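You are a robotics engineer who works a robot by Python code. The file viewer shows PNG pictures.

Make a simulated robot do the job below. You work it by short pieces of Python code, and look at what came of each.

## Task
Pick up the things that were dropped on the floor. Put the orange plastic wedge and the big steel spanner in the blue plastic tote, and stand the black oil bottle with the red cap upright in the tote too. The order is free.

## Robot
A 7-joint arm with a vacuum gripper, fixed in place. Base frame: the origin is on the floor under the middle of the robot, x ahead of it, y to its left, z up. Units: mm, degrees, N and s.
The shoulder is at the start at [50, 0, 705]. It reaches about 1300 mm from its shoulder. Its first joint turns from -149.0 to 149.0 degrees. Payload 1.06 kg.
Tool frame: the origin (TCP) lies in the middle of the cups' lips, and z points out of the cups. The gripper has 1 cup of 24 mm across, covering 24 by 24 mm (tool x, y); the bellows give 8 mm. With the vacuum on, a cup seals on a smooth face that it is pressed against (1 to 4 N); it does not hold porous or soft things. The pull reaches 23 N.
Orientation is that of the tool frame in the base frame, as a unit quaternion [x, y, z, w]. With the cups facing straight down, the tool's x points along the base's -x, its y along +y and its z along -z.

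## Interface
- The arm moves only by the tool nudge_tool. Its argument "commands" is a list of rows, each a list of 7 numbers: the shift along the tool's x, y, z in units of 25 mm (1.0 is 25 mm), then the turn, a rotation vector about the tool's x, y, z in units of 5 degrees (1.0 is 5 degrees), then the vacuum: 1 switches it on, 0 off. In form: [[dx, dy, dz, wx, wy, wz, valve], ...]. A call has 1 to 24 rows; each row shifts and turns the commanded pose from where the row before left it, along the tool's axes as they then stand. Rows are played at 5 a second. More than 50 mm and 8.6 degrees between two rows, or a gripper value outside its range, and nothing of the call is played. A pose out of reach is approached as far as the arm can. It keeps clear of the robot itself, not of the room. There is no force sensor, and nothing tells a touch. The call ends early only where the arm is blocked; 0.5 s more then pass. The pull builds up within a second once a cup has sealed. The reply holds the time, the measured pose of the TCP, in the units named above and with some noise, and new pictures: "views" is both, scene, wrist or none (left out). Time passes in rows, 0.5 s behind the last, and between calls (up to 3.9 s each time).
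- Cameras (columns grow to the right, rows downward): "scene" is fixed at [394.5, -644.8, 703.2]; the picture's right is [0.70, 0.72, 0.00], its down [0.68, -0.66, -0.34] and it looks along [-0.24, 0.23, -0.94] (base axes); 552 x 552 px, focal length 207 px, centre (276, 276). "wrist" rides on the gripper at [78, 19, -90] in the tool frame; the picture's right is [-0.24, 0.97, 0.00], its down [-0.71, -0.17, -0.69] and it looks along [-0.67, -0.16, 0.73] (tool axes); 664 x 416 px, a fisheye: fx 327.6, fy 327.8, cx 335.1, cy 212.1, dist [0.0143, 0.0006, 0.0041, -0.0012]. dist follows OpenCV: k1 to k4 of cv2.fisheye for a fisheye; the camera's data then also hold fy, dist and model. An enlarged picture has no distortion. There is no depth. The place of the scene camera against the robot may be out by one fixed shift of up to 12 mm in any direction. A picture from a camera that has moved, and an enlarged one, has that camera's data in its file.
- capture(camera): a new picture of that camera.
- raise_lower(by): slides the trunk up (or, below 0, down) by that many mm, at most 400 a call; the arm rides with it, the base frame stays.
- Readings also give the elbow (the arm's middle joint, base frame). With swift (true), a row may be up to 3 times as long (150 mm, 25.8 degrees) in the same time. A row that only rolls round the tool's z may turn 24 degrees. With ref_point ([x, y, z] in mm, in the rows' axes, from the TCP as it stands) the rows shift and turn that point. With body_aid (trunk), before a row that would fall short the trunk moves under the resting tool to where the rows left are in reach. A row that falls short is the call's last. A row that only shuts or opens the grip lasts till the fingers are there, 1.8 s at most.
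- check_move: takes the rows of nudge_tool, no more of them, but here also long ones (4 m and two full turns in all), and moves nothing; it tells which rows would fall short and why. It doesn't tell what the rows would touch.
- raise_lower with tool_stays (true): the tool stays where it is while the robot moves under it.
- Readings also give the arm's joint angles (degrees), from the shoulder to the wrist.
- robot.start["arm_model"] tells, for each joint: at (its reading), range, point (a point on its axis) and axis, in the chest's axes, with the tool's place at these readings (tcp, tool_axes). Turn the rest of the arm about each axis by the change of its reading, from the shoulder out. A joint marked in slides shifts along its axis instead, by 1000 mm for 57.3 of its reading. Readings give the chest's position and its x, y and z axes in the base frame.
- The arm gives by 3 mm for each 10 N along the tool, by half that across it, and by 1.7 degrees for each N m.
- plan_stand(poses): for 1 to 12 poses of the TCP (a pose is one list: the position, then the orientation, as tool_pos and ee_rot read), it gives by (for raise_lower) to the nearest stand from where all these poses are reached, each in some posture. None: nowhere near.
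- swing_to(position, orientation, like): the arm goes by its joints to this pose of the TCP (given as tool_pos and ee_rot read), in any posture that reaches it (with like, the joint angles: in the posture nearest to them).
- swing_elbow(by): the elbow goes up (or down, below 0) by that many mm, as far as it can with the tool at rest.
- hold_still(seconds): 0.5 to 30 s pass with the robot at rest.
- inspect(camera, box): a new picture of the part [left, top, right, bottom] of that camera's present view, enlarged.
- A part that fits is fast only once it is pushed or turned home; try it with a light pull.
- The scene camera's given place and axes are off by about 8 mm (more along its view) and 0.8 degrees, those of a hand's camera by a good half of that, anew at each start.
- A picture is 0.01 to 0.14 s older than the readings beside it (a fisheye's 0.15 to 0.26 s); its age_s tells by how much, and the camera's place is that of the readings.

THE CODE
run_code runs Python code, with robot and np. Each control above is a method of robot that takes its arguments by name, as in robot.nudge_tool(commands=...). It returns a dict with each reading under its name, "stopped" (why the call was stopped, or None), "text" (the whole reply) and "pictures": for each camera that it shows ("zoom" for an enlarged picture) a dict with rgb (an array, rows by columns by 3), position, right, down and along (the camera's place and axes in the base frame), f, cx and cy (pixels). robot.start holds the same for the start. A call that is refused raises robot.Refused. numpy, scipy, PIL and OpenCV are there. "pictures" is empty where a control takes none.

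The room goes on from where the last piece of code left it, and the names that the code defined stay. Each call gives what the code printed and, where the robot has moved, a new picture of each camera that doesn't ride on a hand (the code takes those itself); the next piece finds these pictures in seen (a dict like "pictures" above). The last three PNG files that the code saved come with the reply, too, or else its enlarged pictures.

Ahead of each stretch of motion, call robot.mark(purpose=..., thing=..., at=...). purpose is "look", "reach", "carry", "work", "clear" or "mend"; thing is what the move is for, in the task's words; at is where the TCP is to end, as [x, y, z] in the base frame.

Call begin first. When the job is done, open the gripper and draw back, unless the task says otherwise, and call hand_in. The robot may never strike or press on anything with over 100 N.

Request:
begin()

```text
The code runs in /workdir/runs/start0.
clock: 0.0
tool_pos: [-120.0, -578.8, 265.1]
ee_rot: [0.0, 1.0, 0.0, 0.0]
joint angles: [106.3, 67.7, 5.4, 4.5, 0.0, -67.7, -106.3]
elbow: [-92.3, -489.8, 494.1]
trunk travel left (down, up): [-200.0, 510.0]
chest position: [0.6, -0.1, 704.9]
chest axes: [[1.0, -0.0002, 0.0], [0.0002, 1.0, 0.0001], [0.0, -0.0001, 1.0]]
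at 0 s; pictures: scene
```

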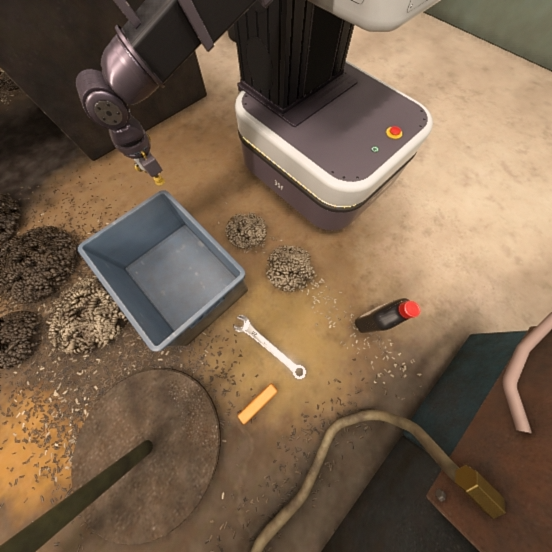

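```python
print(robot.start.keys())
for k,v in robot.start.items():
    if k!='pictures': print(k,v)
p=robot.start['pictures']
for c in p: print(c,{k:v for k,v in p[c].items() if k!='rgb'})
from PIL import Image
def save(pic,n): Image.fromarray(pic['rgb']).save(n)
z1=robot.inspect(camera='scene',box=[215,295,335,435]); 
z2=robot.inspect(camera='scene',box=[340,270,440,360]); 
z3=robot.inspect(camera='scene',box=[65,170,265,370]); 
for z in (z1,z2,z3): print({k:v for k,v in z['pictures']['zoom'].items() if k!='rgb'}, z['pictures']['zoom']['rgb'].shape)
```

```text
dict_keys(['stopped', 'text', 'clock', 'tool_pos', 'ee_rot', 'joint angles', 'elbow', 'trunk travel left (down, up)', 'chest position', 'chest axes', 'pictures', 'arm_model'])
stopped None
text clock: 0.0
tool_pos: [-120.0, -578.8, 265.1]
ee_rot: [0.0, 1.0, 0.0, 0.0]
joint angles: [106.3, 67.7, 5.4, 4.5, 0.0, -67.7, -106.3]
elbow: [-92.3, -489.8, 494.1]
trunk travel left (down, up): [-200.0, 510.0]
chest position: [0.6, -0.1, 704.9]
chest axes: [[1.0, -0.0002, 0.0], [0.0002, 1.0, 0.0001], [0.0, -0.0001, 1.0]]
clock 0.0
tool_pos [-120.0, -578.8, 265.1]
ee_rot [0.0, 1.0, 0.0, 0.0]
joint angles [106.3, 67.7, 5.4, 4.5, 0.0, -67.7, -106.3]
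elbow [-92.3, -489.8, 494.1]
trunk travel left (down, up) [-200.0, 510.0]
chest position [0.6, -0.1, 704.9]
chest axes [[1.0, -0.0002, 0.0], [0.0002, 1.0, 0.0001], [0.0, -0.0001, 1.0]]
arm_model {'at': [106.27, 67.68, 5.35, 4.48, 0.0, -67.67, -106.26], 'range': [[-147.0, 147.0], [38.0, 138.0], [0.0, 18.0], [0.0, 18.0], [-164.0, 164.0], [-115.0, 115.0], [-172.0, 172.0]], 'point': [[50.0, 0.0, -129.9], [50.0, 0.0, 0.1], [-67.5, -402.6, -172.1], [-92.9, -489.9, -209.5], [-92.9, -489.9, -209.5], [-118.9, -578.7, -247.4], [-118.9, -578.7, -312.4]], 'axis': [[0.0, -0.0001, -1.0], [-0.96, 0.2801, 0.0], [-0.2592, -0.888, -0.3798], [-0.2592, -0.888, -0.3798], [-0.2592, -0.888, -0.3798], [-0.96, 0.2801, 0.0001], [-0.0001, -0.0001, -1.0]], 'slides': [False, False, True, True, False, False, False], 'tcp': [-118.9, -578.7, -440.4], 'tool_axes': [[-1.0, 0.0002, 0.0001], [0.0002, 1.0, -0.0001], [-0.0001, -0.0001, -1.0]]}
scene {'position': array([ 394.5, -644.8,  703.2]), 'right': array([0.6972, 0.7168, 0.    ]), 'down': array([ 0.6752, -0.6567, -0.3358]), 'along': array([-0.2407,  0.2341, -0.9419]), 'f': 207.1, 'cx': 276.0, 'cy': 276.0, 'age_s': 0.042}
wrist {'position': array([-196. , -559.5,  354.3]), 'right': array([ 0.235 ,  0.9721, -0.0011]), 'down': array([ 0.7092, -0.1707,  0.684 ]), 'along': array([ 0.6647, -0.1615, -0.7295]), 'f': 327.6, 'cx': 335.1, 'cy': 212.1, 'fy': 327.8, 'dist': array([ 0.0143,  0.0006,  0.0041, -0.0012]), 'model': 'fisheye', 'age_s': 0.227}
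{'position': array([ 394.5, -644.8,  703.2]), 'right': array([0.6972, 0.7168, 0.    ]), 'down': array([ 0.6752, -0.6567, -0.3358]), 'along': array([-0.2407,  0.2341, -0.9419]), 'f': 816.5, 'cx': 279.9, 'cy': -74.9, 'age_s': 0.042} (552, 552, 3)
{'position': array([ 394.5, -644.8,  703.2]), 'right': array([0.6972, 0.7168, 0.    ]), 'down': array([ 0.6752, -0.6567, -0.3358]), 'along': array([-0.2407,  0.2341, -0.9419]), 'f': 1143.2, 'cx': -353.3, 'cy': 60.7, 'age_s': 0.042} (552, 552, 3)
{'position': array([ 394.5, -644.8,  703.2]), 'right': array([0.6972, 0.7168, 0.    ]), 'down': array([ 0.6752, -0.6567, -0.3358]), 'along': array([-0.2407,  0.2341, -0.9419]), 'f': 571.6, 'cx': 582.4, 'cy': 292.6, 'age_s': 0.042} (552, 552, 3)
at 0 s; pictures: 002_zoom.png, 003_zoom.png, 004_zoom.png
```

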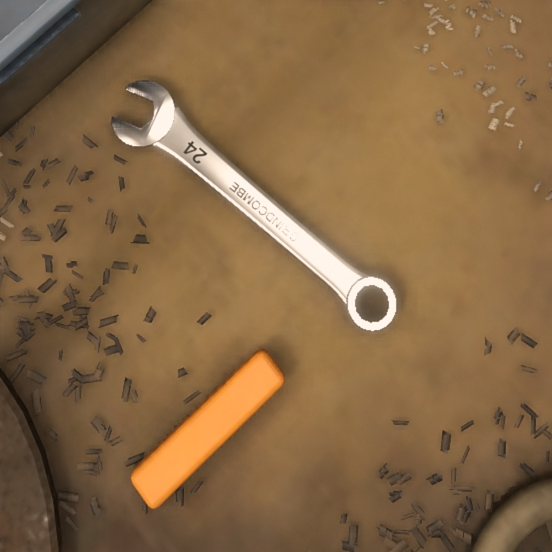

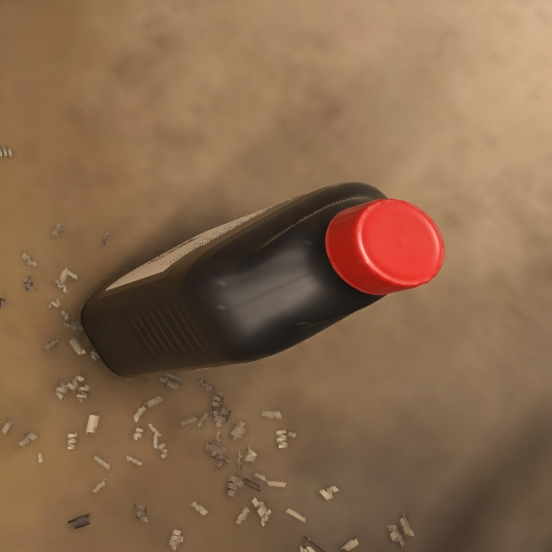

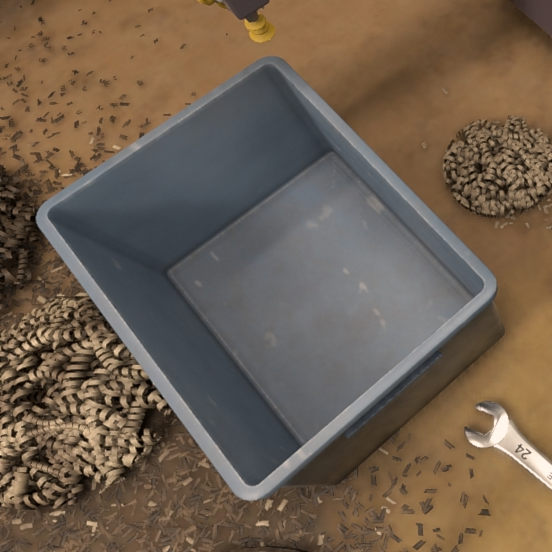

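```python
Z1,Z2,Z3=[z['pictures']['zoom'] for z in (z1,z2,z3)]
S0=robot.start['pictures']['scene']; W0=robot.start['pictures']['wrist']
import cv2
def ray(p,u,v):
    if p.get('model')=='fisheye':
        K=np.array([[p['f'],0,p['cx']],[0,p['fy'],p['cy']],[0,0,1.]])
        x,y=cv2.fisheye.undistortPoints(np.array([[[u,v]]],float),K,np.array(p['dist'],float))[0,0]
    else:
        x=(u-p['cx'])/p['f']; y=(v-p['cy'])/p['f']
    d=x*np.array(p['right'])+y*np.array(p['down'])+np.array(p['along'])
    return np.array(p['position'],float), d/np.linalg.norm(d)
def hit(p,u,v,z=0):
    o,d=ray(p,u,v); return o+d*(z-o[2])/d[2]
def proj(p,X):
    d=np.array(X,float)-p['position']; c=np.array([d@p['right'],d@p['down'],d@p['along']])
    if p.get('model')=='fisheye':
        r=np.hypot(c[0],c[1]); t=np.arctan2(r,c[2]); k=p['dist']
        td=t*(1+k[0]*t**2+k[1]*t**4+k[2]*t**6+k[3]*t**8)
        return np.array([p['cx']+p['f']*td*c[0]/r,p['cy']+p['fy']*td*c[1]/r])
    return np.array([p['cx']+p['f']*c[0]/c[2],p['cy']+p['f']*c[1]/c[2]])
def tri(obs):
    A=np.zeros((3,3));b=np.zeros(3)
    for p,u,v in obs:
        o,d=ray(p,u,v); M=np.eye(3)-np.outer(d,d); A+=M; b+=M@o
    X=np.linalg.solve(A,b)
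    return X,[np.round(proj(p,X)-[u,v],1) for p,u,v in obs]
np.set_printoptions(precision=1,suppress=True)
print('spanner',hit(Z1,143,113,5),hit(Z1,372,303,8))
print('wedge',[hit(Z1,*q,10) for q in [(263,349),(285,380),(155,510),(130,478)]])
print('tote bottom',[hit(Z3,*q,3) for q in [(332,152),(167,270),(303,445)]],hit(Z3,505,330,0),hit(Z3,340,485,0))
for h in (150,200,220): print('tote rim',h,[hit(Z3,*q,h) for q in [(272,53),(33,215),(252,505),(500,285)]])
print('bottle base',hit(Z2,80,312),hit(Z2,113,376))
for h in (200,220,240,260):print(hit(Z2,402,243,h))
print('tcp',proj(S0,robot.start['tool_pos']),proj(Z3,robot.start['tool_pos']))
w=robot.capture(camera='wrist'); W0=w['pictures']['wrist']; save(W0,'w0.png')
s=Image.fromarray(S0['rgb']).resize((1104,1104),Image.LANCZOS); s.save('s0.png')
```

```text
spanner [ 256.  -670.3    5. ] [ 489.8 -637.8    8. ]
wedge [array([ 453.8, -720.4,   10. ]), array([ 480.4, -723. ,   10. ]), array([ 474.4, -847.6,   10. ]), array([ 447. , -847.7,   10. ])]
tote bottom [array([-185.8, -578.3,    3. ]), array([-189.2, -841.5,    3. ]), array([ 122. , -842.6,    3. ])] [ 182.3 -576.2    0. ] [ 188.5 -838.7    0. ]
tote rim 150 [array([-228.6, -561.9,  150. ]), array([-224.2, -870.5,  150. ]), array([ 190.8, -864.8,  150. ]), array([ 187.8, -562.5,  150. ])]
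tote rim 200 [array([-172.3, -569.4,  200. ]), array([-168.3, -850.1,  200. ]), array([ 209.2, -844.9,  200. ]), array([ 206.5, -569.9,  200. ])]
tote rim 220 [array([-149.7, -572.3,  220. ]), array([-145.9, -842. ,  220. ]), array([ 216.6, -837. ,  220. ]), array([ 214. , -572.9,  220. ])]
bottle base [ 513.6 -394.6    0. ] [ 550.8 -410.     0. ]
[ 560.1 -340.   200. ]
[ 553.5 -352.1  220. ]
[ 546.9 -364.2  240. ]
[ 540.4 -376.3  260. ]
tcp [159.2 184.6] [259.9  40.3]
at 0 s; pictures: w0.png, s0.png
```

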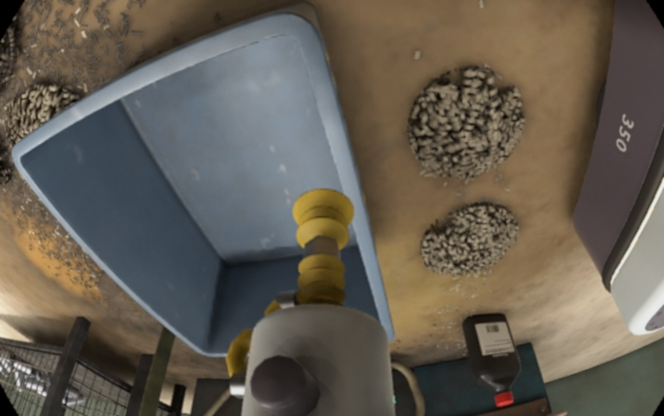

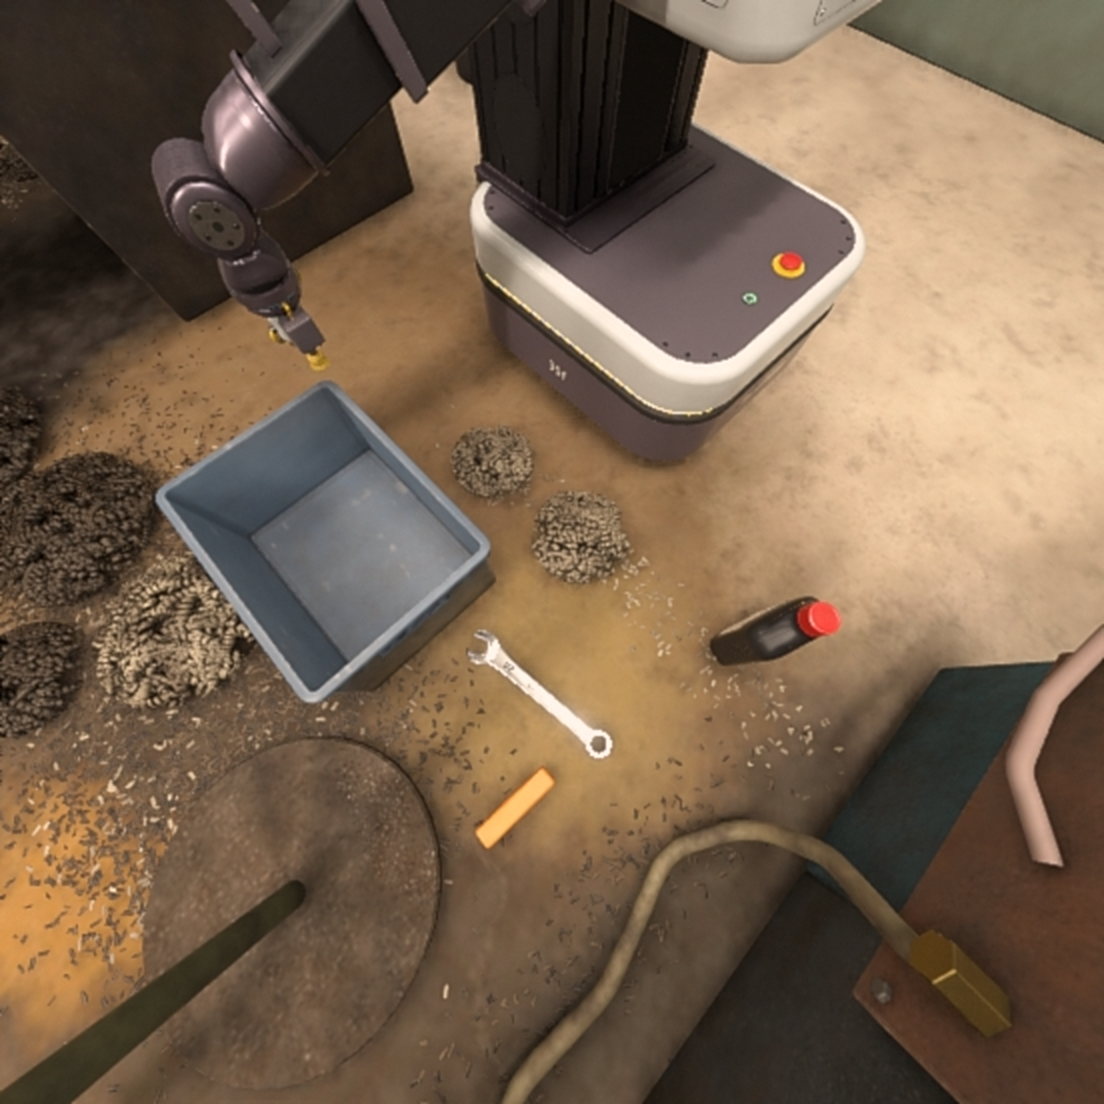

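```python
def zoom(cam,box):
    return robot.inspect(camera=cam,box=box)['pictures']['zoom']
ZW1=zoom('wrist',[430,300,560,416])
ZG=zoom('scene',[100,110,192,202])
ZW2=zoom('wrist',[270,160,380,270])
for z in (ZW1,ZG,ZW2): print({k:v for k,v in z.items() if k!='rgb'},z['rgb'].shape)
print({k:v for k,v in W0.items() if k!='rgb'})
print(proj(ZG,robot.start['tool_pos']),proj(ZW2,robot.start['tool_pos']))
```

```text
{'position': array([-196. , -559.5,  354.3]), 'right': array([ 0.2,  1. , -0. ]), 'down': array([ 0.7, -0.2,  0.7]), 'along': array([ 0.7, -0.2, -0.7]), 'f': 1013.8, 'cx': -309.5, 'cy': -252.2, 'age_s': 0.227} (664, 664, 3)
{'position': array([ 394.5, -644.8,  703.2]), 'right': array([0.7, 0.7, 0. ]), 'down': array([ 0.7, -0.7, -0.3]), 'along': array([-0.2,  0.2, -0.9]), 'f': 1242.6, 'cx': 1056.0, 'cy': 996.0, 'age_s': 0.042} (552, 552, 3)
{'position': array([-196. , -559.5,  354.3]), 'right': array([ 0.2,  1. , -0. ]), 'down': array([ 0.7, -0.2,  0.7]), 'along': array([ 0.7, -0.2, -0.7]), 'f': 1937.7, 'cx': 393.8, 'cy': 314.1, 'age_s': 0.227} (664, 664, 3)
{'position': array([-196. , -559.5,  354.3]), 'right': array([ 0.2,  1. , -0. ]), 'down': array([ 0.7, -0.2,  0.7]), 'along': array([ 0.7, -0.2, -0.7]), 'f': 327.6, 'cx': 335.1, 'cy': 212.1, 'fy': 327.8, 'dist': array([ 0.,  0.,  0., -0.]), 'model': 'fisheye', 'age_s': 0.227}
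[354.9 447.5] [380.7 251.8]
at 0 s; pictures: 006_zoom.png, 007_zoom.png, 008_zoom.png
```

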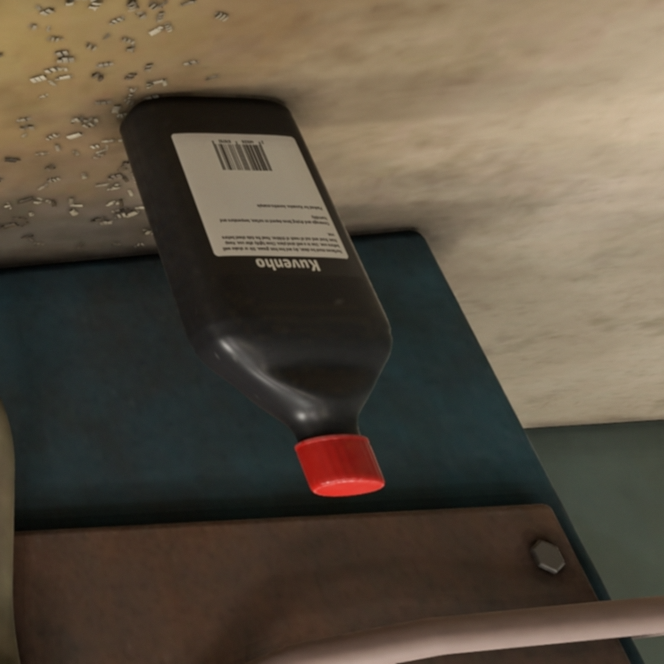

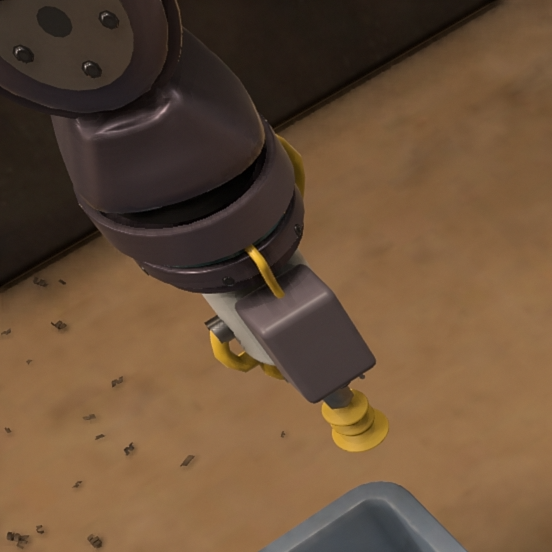

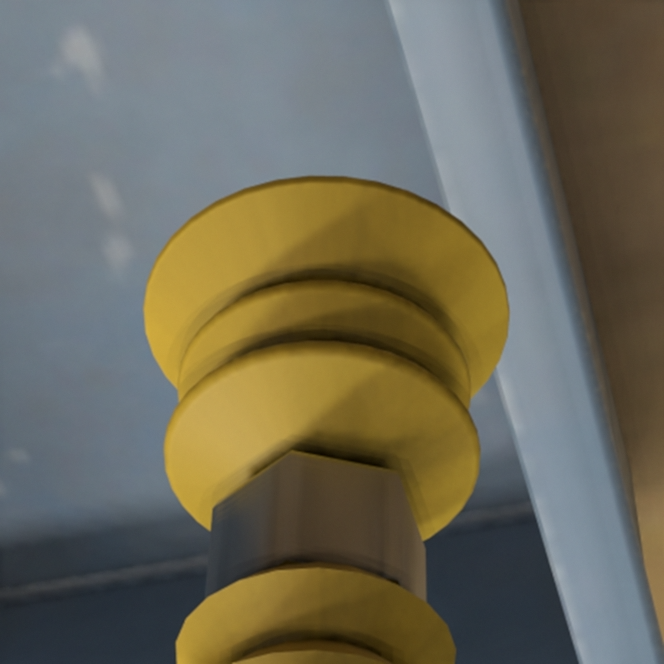

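```python
ZS=zoom('scene',[228,308,312,392])
ZWd=zoom('scene',[228,375,286,433])
ZW3=zoom('wrist',[0,0,416,416])
for z in (ZS,ZWd,ZW3): print(z['f'],z['cx'],z['cy'],z['rgb'].shape)
Image.fromarray(ZS['rgb']).resize((1104,1104),Image.BICUBIC).save('a.png')
Image.fromarray(ZWd['rgb']).resize((1104,1104),Image.BICUBIC).save('b.png')
save(ZW3,'c.png')
```

```text
1360.9 315.4 -210.3 (552, 552, 3)
1971.0 456.8 -942.2 (552, 552, 3)
154.8 331.8 331.8 (664, 664, 3)
at 0 s; pictures: a.png, b.png, c.png
```

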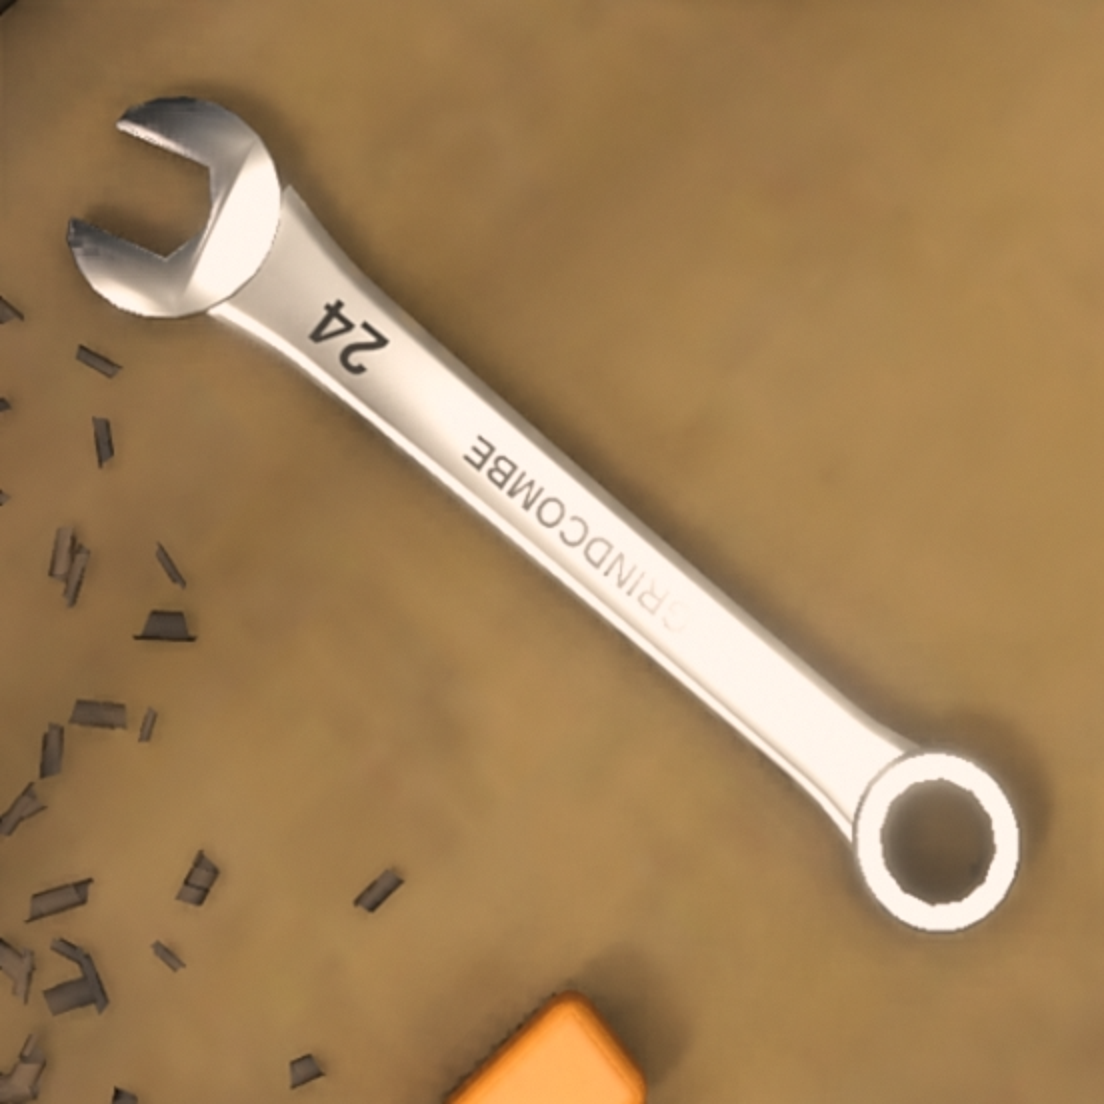

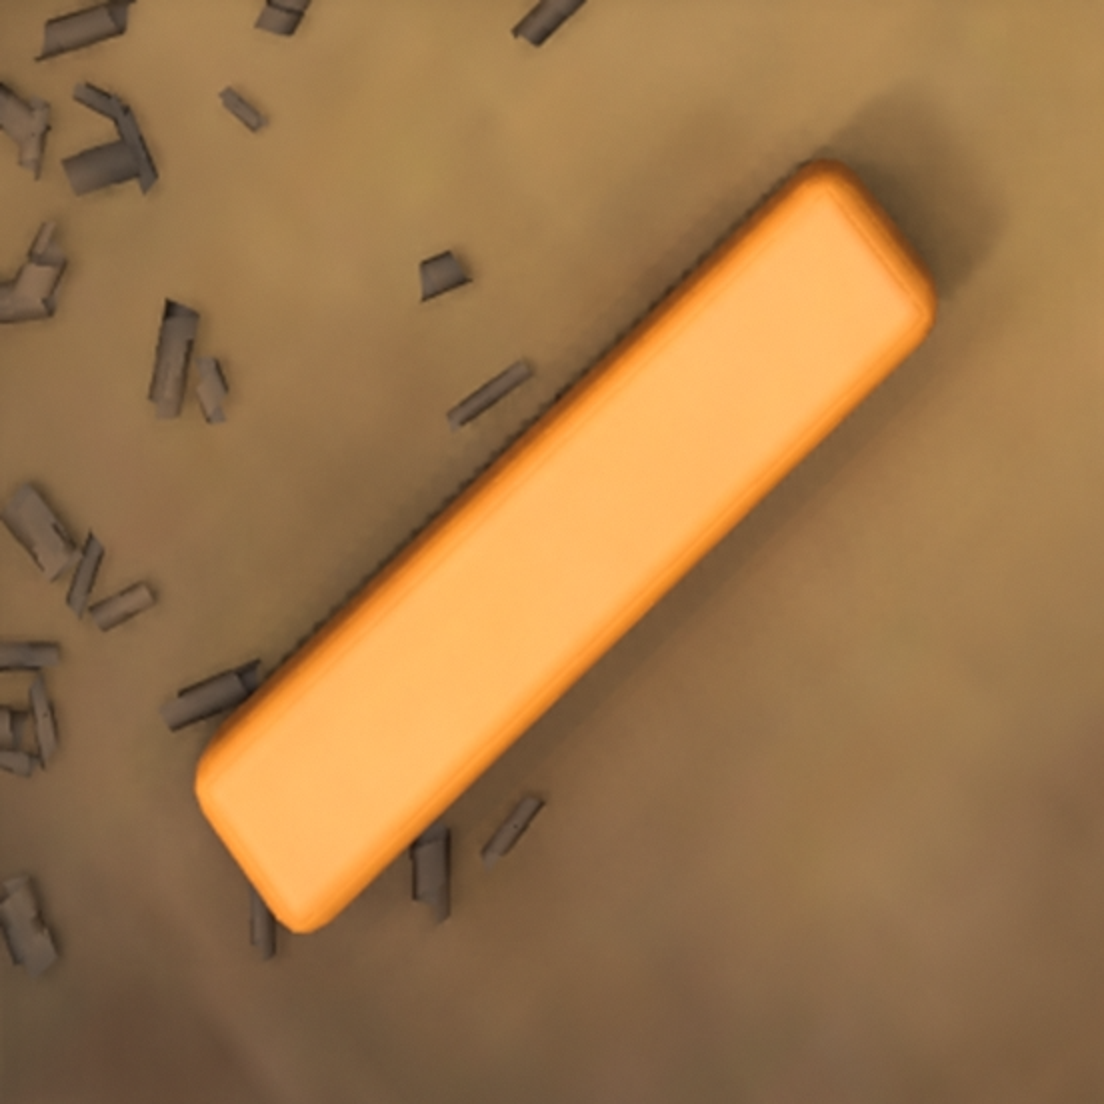

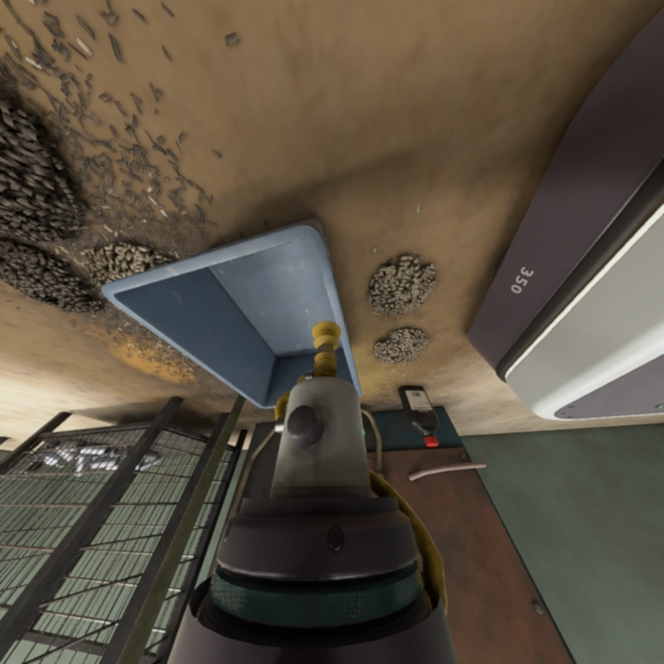

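```python
np.set_printoptions(precision=3,suppress=True)
for i in range(3):
    r=robot.capture(camera='wrist'); print({k:v for k,v in r.items() if k not in('pictures','text')}); q=r['pictures']['wrist']; print(q['position'],q['right'],q['down'],q['along'])
def projN(p,X):
    d=X-np.array(p['position']); c=np.stack([d@p['right'],d@p['down'],d@p['along']],-1)
    if p.get('model')=='fisheye':
        r=np.hypot(c[...,0],c[...,1])+1e-9; t=np.arctan2(r,c[...,2]); k=p['dist']
        td=t*(1+k[0]*t**2+k[1]*t**4+k[2]*t**6+k[3]*t**8)
        return np.stack([p['cx']+p['f']*td*c[...,0]/r,p['cy']+p['fy']*td*c[...,1]/r],-1)
    return np.stack([p['cx']+p['f']*c[...,0]/c[...,2],p['cy']+p['f']*c[...,1]/c[...,2]],-1)
def top(p,x0,x1,y0,y1,z=0,s=2):
    xs=np.arange(x0,x1,1/s); ys=np.arange(y1,y0,-1/s)
    X,Y=np.meshgrid(xs,ys); uv=projN(p,np.stack([X,Y,np.full_like(X,z,dtype=float)],-1)).astype(np.float32)
    return cv2.remap(p['rgb'],uv[...,0],uv[...,1],cv2.INTER_CUBIC)
def grid(im,x0,y1,s,step=50):
    im=im.copy(); H,W=im.shape[:2]
    for x in range(int(np.ceil(x0/step)*step),int(x0+W/s),step):
        u=int(round((x-x0)*s)); cv2.line(im,(u,0),(u,8),(0,255,255),1); cv2.putText(im,str(x),(u+2,20),0,0.4,(0,255,255),1)
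        for y in range(int(np.floor(y1/step)*step),int(y1-H/s),-step):
            v=int(round((y1-y)*s)); cv2.drawMarker(im,(u,v),(0,255,255),cv2.MARKER_CROSS,5,1)
    for y in range(int(np.floor(y1/step)*step),int(y1-H/s),-step):
        v=int(round((y1-y)*s)); cv2.putText(im,str(y),(2,v),0,0.4,(0,255,255),1)
    return im
Image.fromarray(grid(top(ZS,220,520,-710,-600,6,4),220,-600,4,20)).save('a.png')
Image.fromarray(grid(top(S0,-400,1000,-1300,-100,0,0.8),-400,-100,0.8,100)).save('b.png')
Image.fromarray(grid(top(W0,-400,1000,-1300,-100,0,0.8),-400,-100,0.8,100)).save('c.png')
```

```text
{'stopped': None, 'taken': ''}
[-196.  -559.5  354.3] [ 0.235  0.972 -0.001] [ 0.709 -0.171  0.684] [ 0.665 -0.162 -0.73 ]
{'stopped': None, 'taken': ''}
[-196.  -559.5  354.3] [ 0.235  0.972 -0.001] [ 0.709 -0.171  0.684] [ 0.665 -0.162 -0.73 ]
{'stopped': None, 'taken': ''}
[-196.  -559.5  354.3] [ 0.235  0.972 -0.001] [ 0.709 -0.171  0.684] [ 0.665 -0.162 -0.73 ]
at 0 s; pictures: a.png, b.png, c.png
```

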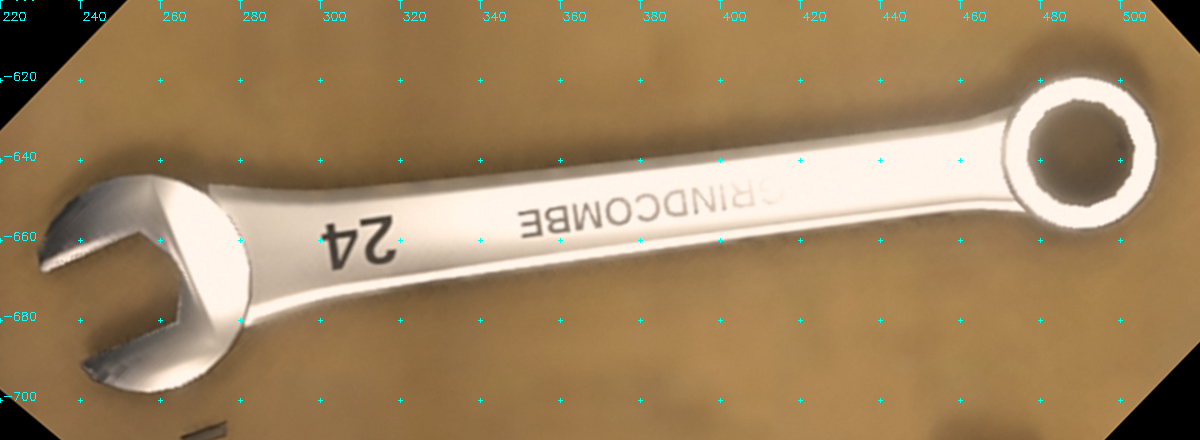

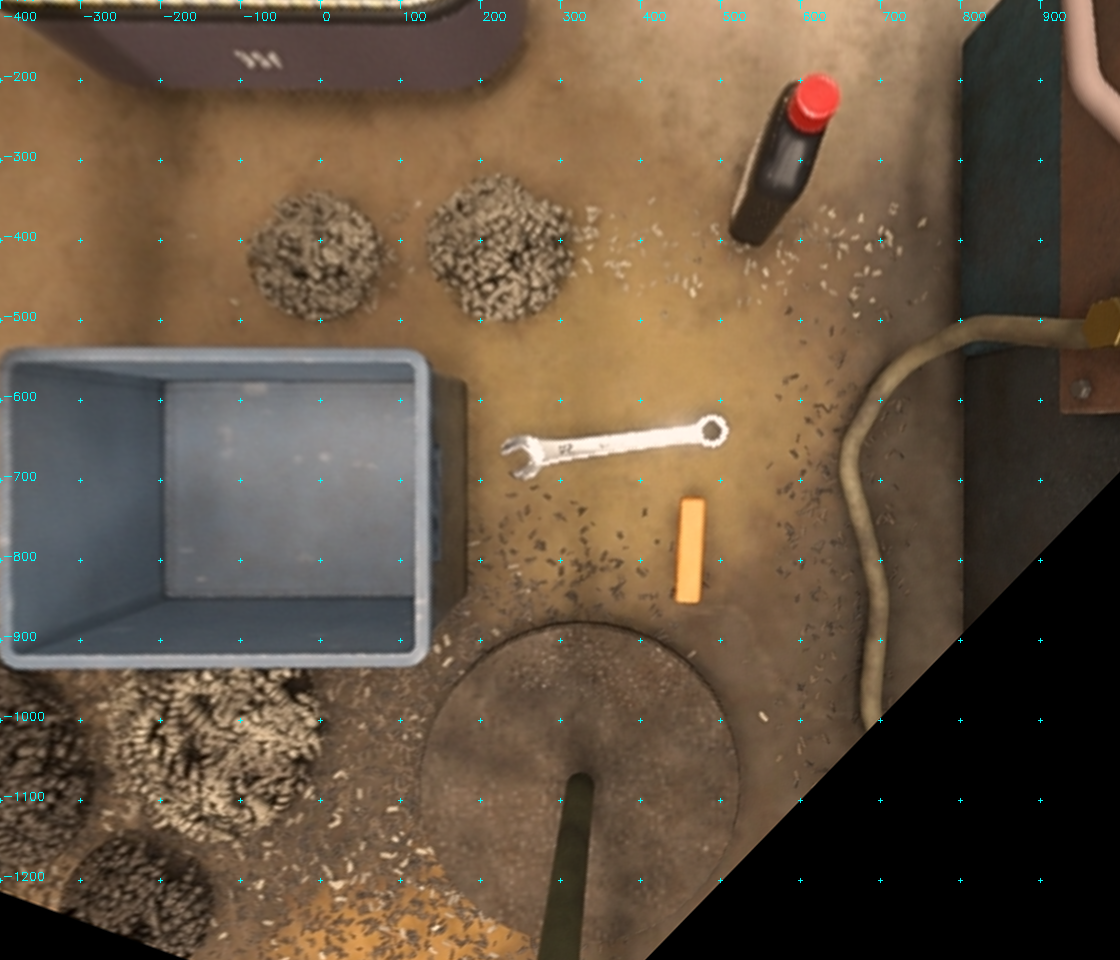

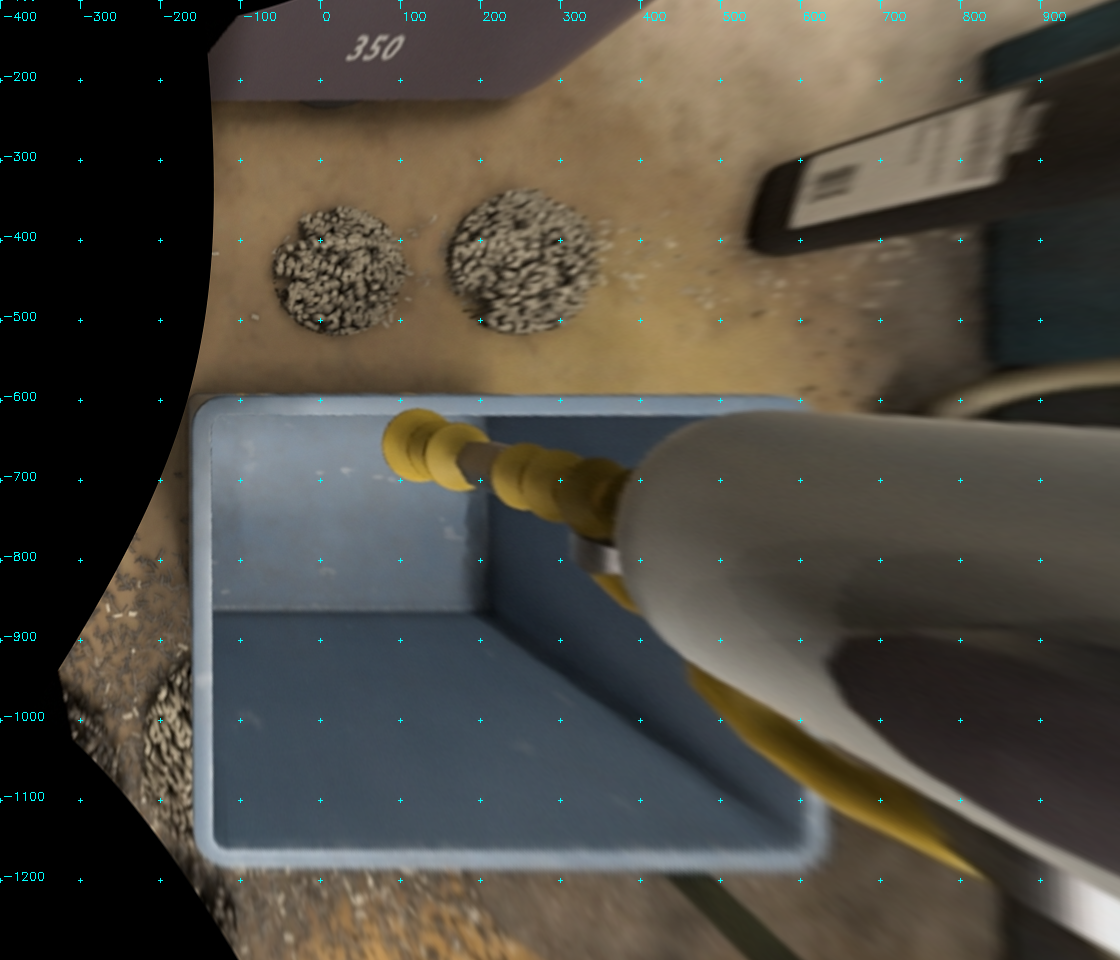

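```python
from scipy.spatial.transform import Rotation as Rot
from scipy.optimize import least_squares
def zoom_on(cam,base,X,half):
    X=np.array(X,float)
    pts=np.array([X+[a*half,b*half,0] for a in(-1,1) for b in(-1,1)])
    uv=projN(base,pts); H,W=base['rgb'].shape[:2]
    l,t=np.maximum(uv.min(0),0); r,b=np.minimum(uv.max(0),[W,H])
    return zoom(cam,[int(l),int(t),int(np.ceil(r)),int(np.ceil(b))])
P=[((-107,-476),(-82,-495),0),((-250,-850),(-240,-865),0),((460,-450),(485,-465),0),((360,-410),(385,-425),0),((-40,-680),(-15,-700),3),((-120,-790),(-95,-810),3),((120,-745),(145,-765),3),((20,-1190),(50,-1230),0)]
tiles=[];Q=[]
for a,b,z in P:
    zs=zoom_on('scene',S0,[*a,z],70); zw=zoom_on('wrist',W0,[*b,z],70)
    A=top(zs,a[0]-70,a[0]+70,a[1]-70,a[1]+70,z,2); B=top(zw,b[0]-70,b[0]+70,b[1]-70,b[1]+70,z,2)
    tiles.append(np.vstack([A,B])); Q.append((zs,zw,A,B))
Image.fromarray(np.hstack(tiles[:4])).save('a.png');Image.fromarray(np.hstack(tiles[4:])).save('b.png')
def ymask(im):
    im=im.astype(float); return (im[...,0]+im[...,1])/2-im[...,2]
m=(ymask(ZW2['rgb'])>45).astype(np.uint8)
cs,_=cv2.findContours(m,cv2.RETR_EXTERNAL,cv2.CHAIN_APPROX_NONE); c=max(cs,key=len)[:,0]
lipW=c[(c[:,1]<375)&(c[:,0]<515)&(c[:,1]>165)]
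im=ZW2['rgb'].copy(); im[lipW[:,1],lipW[:,0]]=[255,0,0]
ZG2=zoom('scene',[145,168,175,198]); 
Image.fromarray(np.hstack([im[:552],ZG2['rgb']])).save('c.png'); print(ZG2['f'],proj(ZG2,[-118.5,-578.7,264.6]))
```

```text
3313.5 [269.696 308.505]
at 0 s; pictures: a.png, b.png, c.png
```

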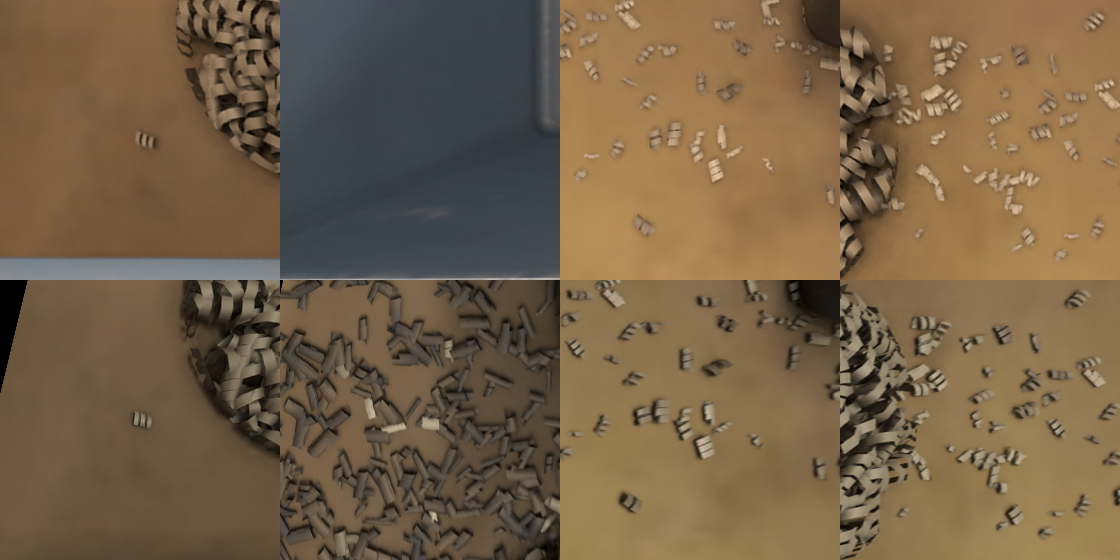

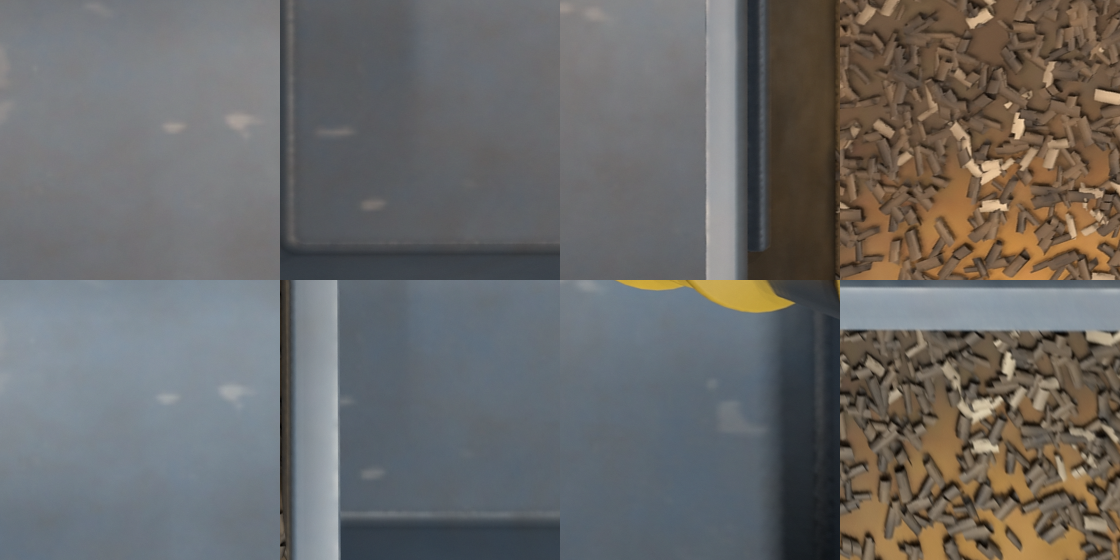

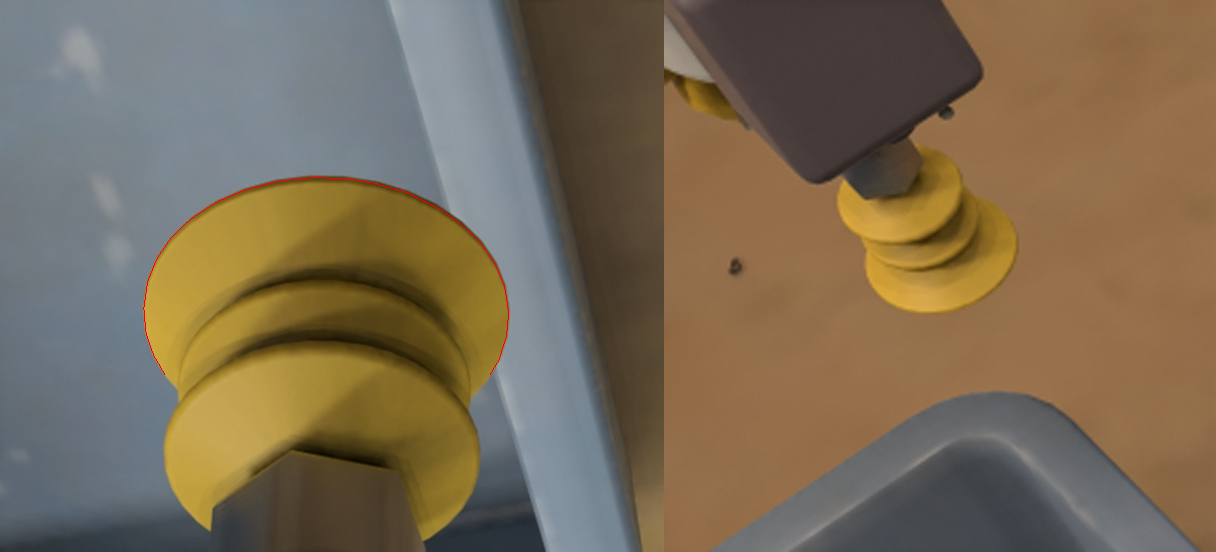

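```python
def camR(p): 
    M=np.stack([p['right'],p['down'],p['along']],1); u,_,vt=np.linalg.svd(M); return u@vt
Rt0=np.array([[-1,0,0],[0,1,0],[0,0,-1.]]); T0=np.array([-118.3,-578.7,264.5])
Rtc=Rt0.T@camR(W0); ptc=Rt0.T@(W0['position']-T0); print(ptc)
def toolpose(p):
    R=camR(p)@Rtc.T; return p['position']-R@ptc,R
def iswrist(p): return abs(p['position'][0]-394.5)+abs(p['position'][2]-703.2)>0.5
CAL=np.zeros(12)
def cor(p,c=None):
    c=CAL if c is None else c
    d=c[6:12] if iswrist(p) else c[:6]
    R=camR(p); q=dict(p); q['position']=p['position']+R@d[:3]; R2=R@Rot.from_rotvec(np.radians(d[3:6])).as_matrix()
    q['right'],q['down'],q['along']=R2.T; return q
FEAT=[] # (obs list, z prior, z sigma)
def addtile(i,pa,pb,zp=1.5,zs=1.0):
    a,b,z=P[i]; A=np.array([a[0]-70+pa[0]/2,a[1]+70-pa[1]/2,z]); B=np.array([b[0]-70+pb[0]/2,b[1]+70-pb[1]/2,z])
    FEAT.append(([(Q[i][0],*projN(Q[i][0],A)),(Q[i][1],*projN(Q[i][1],B))],zp,zs))
addtile(0,(145,140),(142,140))
addtile(2,(716-560,170),(705-560,167)); addtile(2,(644-560,225),(630-560,222)); addtile(2,(807-560,82),(795-560,77))
addtile(3,(1027-840,238),(1015-840,236)); addtile(3,(1094-840,22),(1077-840,19)); addtile(3,(919-840,233),(903-840,232))
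addtile(4,(174,127),(167,119),4,2); addtile(4,(240,121),(232,112),4,2)
addtile(5,(373-280,205),(373-280,193),4,2)
addtile(7,(993-840,206),(985-840,166),3,2); addtile(7,(1018-840,125),(1008-840,83),3,2)
FEAT.append(([(Z2,402,243),(ZW1,348,487)],230,100))
CUPS=[(ZG2,277,254,T0)]
def bundle(verbose=True):
    global CAL
    X0=[]
    for obs,zp,zs in FEAT:
        X0.append(hit(cor(obs[0][0]),obs[0][1],obs[0][2],zp))
    lip=lipW[::12].astype(float)
    def res(x,split=False):
        c=x[:12]; rl=x[12]; X=x[13:].reshape(-1,3); r=[]
        r+=list(c[:3]/[7,7,10])+list(c[3:6]/0.7)+list(c[6:9]/[4,4,5])+list(c[9:12]/0.45)+[(rl-12)/0.15]
        fr=[]; cache={}
        def C(p):
            if id(p) not in cache: cache[id(p)]=cor(p,c)
            return cache[id(p)]
        for (obs,zp,zs),Xi in zip(FEAT,X):
            e=[]
            for p,u,v in obs:
                q=C(p); d=np.linalg.norm(Xi-q['position']); al=(Xi-q['position'])@q['along']
                sc=(al if p.get('model')!='fisheye' else d)/p['f']
                e+=list((projN(q,Xi)-[u,v])*sc/(0.4+0.001*d))
            e.append((Xi[2]-zp)/zs); fr.append(np.array(e)); r+=e
        cr=[]
        for p,u,v,T in CUPS:
            q=C(p); al=(T-q['position'])@q['along']; e=(projN(q,T)-[u,v])*al/p['f']/0.7; cr.append(e); r+=list(e)
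        q=C(ZW2); T,R=toolpose(ZW2); lr=[]
        for u,v in lip:
            h=hit(q,u,v,T[2]+0.3); lr.append((np.linalg.norm(h[:2]-T[:2])-rl)/0.3)
        r+=lr
        return (fr,cr,lr) if split else np.array(r)
    s=least_squares(res,np.r_[CAL,12,np.ravel(X0)],loss='soft_l1',f_scale=2)
    CAL=s.x[:12]; X=s.x[13:].reshape(-1,3); fr,cr,lr=res(s.x,True)
    sd=np.sqrt(np.diag(np.linalg.inv(s.jac.T@s.jac)))
    print('CAL',CAL,'lip',s.x[12],'\nsd',sd[:12],'cost',s.cost)
    if verbose:
        for Xi,e in zip(X,fr): print(np.round(Xi,1),np.round(e,1))
        print(cr,np.std(lr))
    return X
X=bundle()
np.set_printoptions(precision=2,suppress=True)
print('spanner',hit(cor(Z1),143,113,5),hit(cor(Z1),372,303,8))
print('wedge',[hit(cor(Z1),*q,15) for q in [(263,349),(285,380),(155,510),(130,478)]])
print('tote bottom',[hit(cor(Z3),*q,3) for q in [(332,152),(167,270),(303,445)]],hit(cor(Z3),505,330,0),hit(cor(Z3),340,485,0))
print('rim',tri([(cor(Z3),36,215),(cor(W0),13,153)]))
```

```text
[ 77.7  19.2 -89.8]
CAL [ -1.369   1.09   -7.363  -0.797   0.335  -0.412   3.786  -2.375 -10.105
   0.355   0.206   0.13 ] lip 12.20322808342419 
sd [4.348 3.464 4.214 0.247 0.32  0.341 0.657 0.466 1.341 0.209 0.285 0.268] cost 7.434997150036778
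[ -89.3 -486.3    1.9] [-0.1  0.9  0.2 -0.3  0.4]
[ 480.3 -469.7    1.6] [-0.1  0.2  0.2 -0.1  0.1]
[ 443.9 -497.5    1.3] [-0.1 -0.1  0.1  0.3 -0.2]
[ 526.  -424.7    1.4] [-0.  -0.   0.   0.1 -0.1]
[ 395.2 -464.4    1.7] [ 0.   0.2  0.1 -0.2  0.2]
[ 428.2 -355.1    1.4] [ 0.  -0.1 -0.1  0.1 -0.1]
[ 340.7 -462.2    1.4] [-0.1 -0.   0.1  0.2 -0.1]
[  -9.5 -682.2    4.7] [-0.3  0.4  0.3 -0.2  0.3]
[  23.2 -678.8    4.6] [-0.1  0.2  0.1 -0.1  0.3]
[-127.3 -830.4    4.9] [ 0.4  0.3 -0.2 -0.1  0.5]
[   42.1 -1230.9     3.1] [ 0.3  0.1 -0.2  0.   0.1]
[   54.  -1190.7     2.8] [ 0.2 -0.  -0.2  0.1 -0.1]
[ 562.4 -354.5  224.3] [-0.   0.   0.   0.  -0.1]
[array([ 0.032, -1.2  ])] 0.14464339059936818
spanner [ 267.64 -677.35    5.  ] [ 503.34 -643.49    8.  ]
wedge [array([ 466.7 , -726.58,   15.  ]), array([ 493.48, -729.1 ,   15.  ]), array([ 488.17, -854.52,   15.  ]), array([ 460.54, -854.56,   15.  ])]
tote bottom [array([-171.59, -587.52,    3.  ]), array([-174.47, -850.07,    3.  ]), array([ 134.14, -851.05,    3.  ])] [ 193.52 -583.13    0.  ] [ 200.7  -847.13    0.  ]
rim (array([-179.44, -864.69,  175.58]), [array([1.5, 0.4]), array([-1.1,  0.2])])
at 0 s; pictures: none, as the robot has not moved
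```

```python
from scipy.spatial.transform import Slerp
from scipy.interpolate import PchipInterpolator
def Ryaw(a): return Rot.from_euler('z',a,degrees=True).as_matrix()@Rt0
def rows_of(poses,p0,R0,valve):
    rows=[]
    for i,(p,R) in enumerate(poses):
        v=valve[i] if hasattr(valve,'__len__') else valve
        rows.append([*(R0.T@(p-p0)/25),*(np.degrees(Rot.from_matrix(R0.T@R).as_rotvec())/5),v]); p0,R0=p,R
    return [[float(x) for x in r] for r in rows]
def path(pts,R0,R1,vmax=46,a=16,v0=None,v1=None,rspan=(0,1),rad=60):
    # polyline with rounded corners, ramped speed (mm per row)
    pts=[np.array(p,float) for p in pts]; D=[pts[0]]
    for i in range(1,len(pts)-1):
        u=pts[i-1]-pts[i]; w=pts[i+1]-pts[i]; lu,lw=np.linalg.norm(u),np.linalg.norm(w)
        ri=rad[i-1] if hasattr(rad,'__len__') else rad
        A=pts[i]+u/lu*min(ri,lu*(0.5 if i>1 else 0.9)); B=pts[i]+w/lw*min(ri,lw*(0.5 if i<len(pts)-2 else 0.9))
        for t in np.linspace(0,1,20): D.append((1-t)**2*A+2*t*(1-t)*pts[i]+t*t*B)
    D.append(pts[-1]); D=np.array(D); s=np.r_[0,np.cumsum(np.linalg.norm(np.diff(D,axis=0),axis=1)+1e-9)]; L=s[-1]
    v0=a*0.7 if v0 is None else v0; v1=a*0.5 if v1 is None else v1
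    n=1
    while True:
        st=np.array([min(vmax,v0+a*i,v1+a*(n-1-i)) for i in range(n)])
        if st.sum()>=L: break
        n+=1
    S=np.cumsum(st)*L/st.sum(); sl=Slerp([0,1],Rot.from_matrix([R0,R1])); out=[]
    for x in S:
        t=np.clip((x/L-rspan[0])/(rspan[1]-rspan[0]),0,1); t=0.5*t+0.5*t*t*(3-2*t)
        out.append((np.array([np.interp(x,s,D[:,k]) for k in range(3)]),sl(t).as_matrix()))
    return out
def show(r): print({k:v for k,v in r.items() if k not in('pictures','text','chest axes')})
CUR=(T0.copy(),Rt0.copy())
def go(poses,valve,views='wrist'):
    global CUR,LAST
    rows=rows_of(poses,*CUR,valve); assert len(rows)<=24,len(rows)
    r=robot.nudge_tool(commands=rows,views=views); LAST=r; show(r); CUR=poses[-1]
    if 'wrist' in r['pictures']:
        T,R=toolpose(r['pictures']['wrist']); print('cmd',CUR[0],'cam-derived',T,'rot err',np.degrees(Rot.from_matrix(R@CUR[1].T).as_rotvec()))
    return r
ps=path([CUR[0],(300,-735,250),(462,-787,90)],CUR[1],Ryaw(0),rad=150)
print(len(ps),[np.round(p) for p,_ in ps])
ck=robot.check_move(commands=rows_of(ps,*CUR,0)); print(ck['text'])
```

```text
18 [array([-108., -582.,  264.]), array([ -84., -591.,  263.]), array([ -46., -606.,  262.]), array([  -5., -621.,  261.]), array([  35., -636.,  259.]), array([  76., -651.,  258.]), array([ 117., -667.,  256.]), array([ 158., -682.,  255.]), array([ 198., -697.,  252.]), array([ 238., -712.,  244.]), array([ 278., -726.,  231.]), array([ 315., -739.,  214.]), array([ 351., -751.,  192.]), array([ 384., -762.,  166.]), array([ 415., -772.,  137.]), array([ 441., -780.,  111.]), array([ 457., -785.,   95.]), array([ 462., -787.,   90.])]
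every row is in reach
at 0 s; pictures: scene
```

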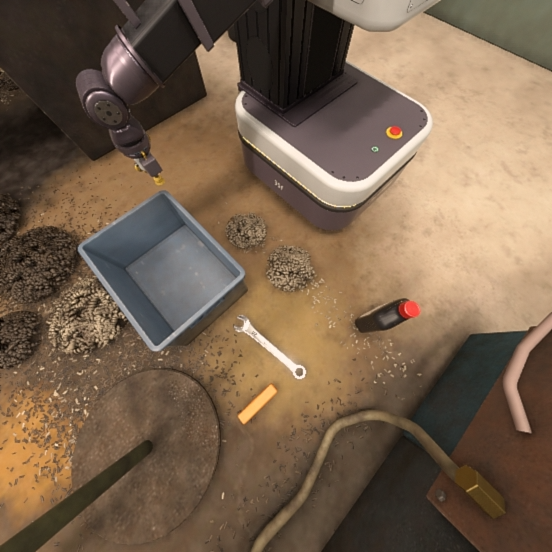

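```python
SZ={}
for u in range(170,400,60):
    for v in range(260,470,60):
        SZ[(u,v)]=zoom('scene',[u,v,u+92,v+92])
ZCap=zoom('scene',[388,288,434,334])
robot.mark(purpose='reach',thing='orange plastic wedge',at=[477,-791,15])
r=go(ps,0); W1=r['pictures']['wrist']; save(W1,'a.png')
ZW1w=zoom_on('wrist',W1,[477,-791,15],80); save(ZW1w,'b.png'); save(ZCap,'c.png')
```

```text
{'stopped': None, 'clock': 4.0, 'tool_pos': [460.5, -787.1, 90.6], 'ee_rot': [0.0, 1.0, 0.0, 0.0], 'joint angles': [62.4, 64.6, 14.8, 14.0, 0.0, -64.6, -62.4], 'elbow': [419.9, -705.0, 325.6], "joints allow a turn about the tool's z of": [230.0, -110.0], 'trunk travel left (down, up)': [-200.0, 510.0], 'chest position': [0.6, -0.1, 704.9]}
cmd [ 462. -787.   90.] cam-derived [ 461.89 -786.62   90.55] rot err [ 0.07 -0.13 -0.02]
at 4 s; pictures: scene, a.png, b.png, c.png
```

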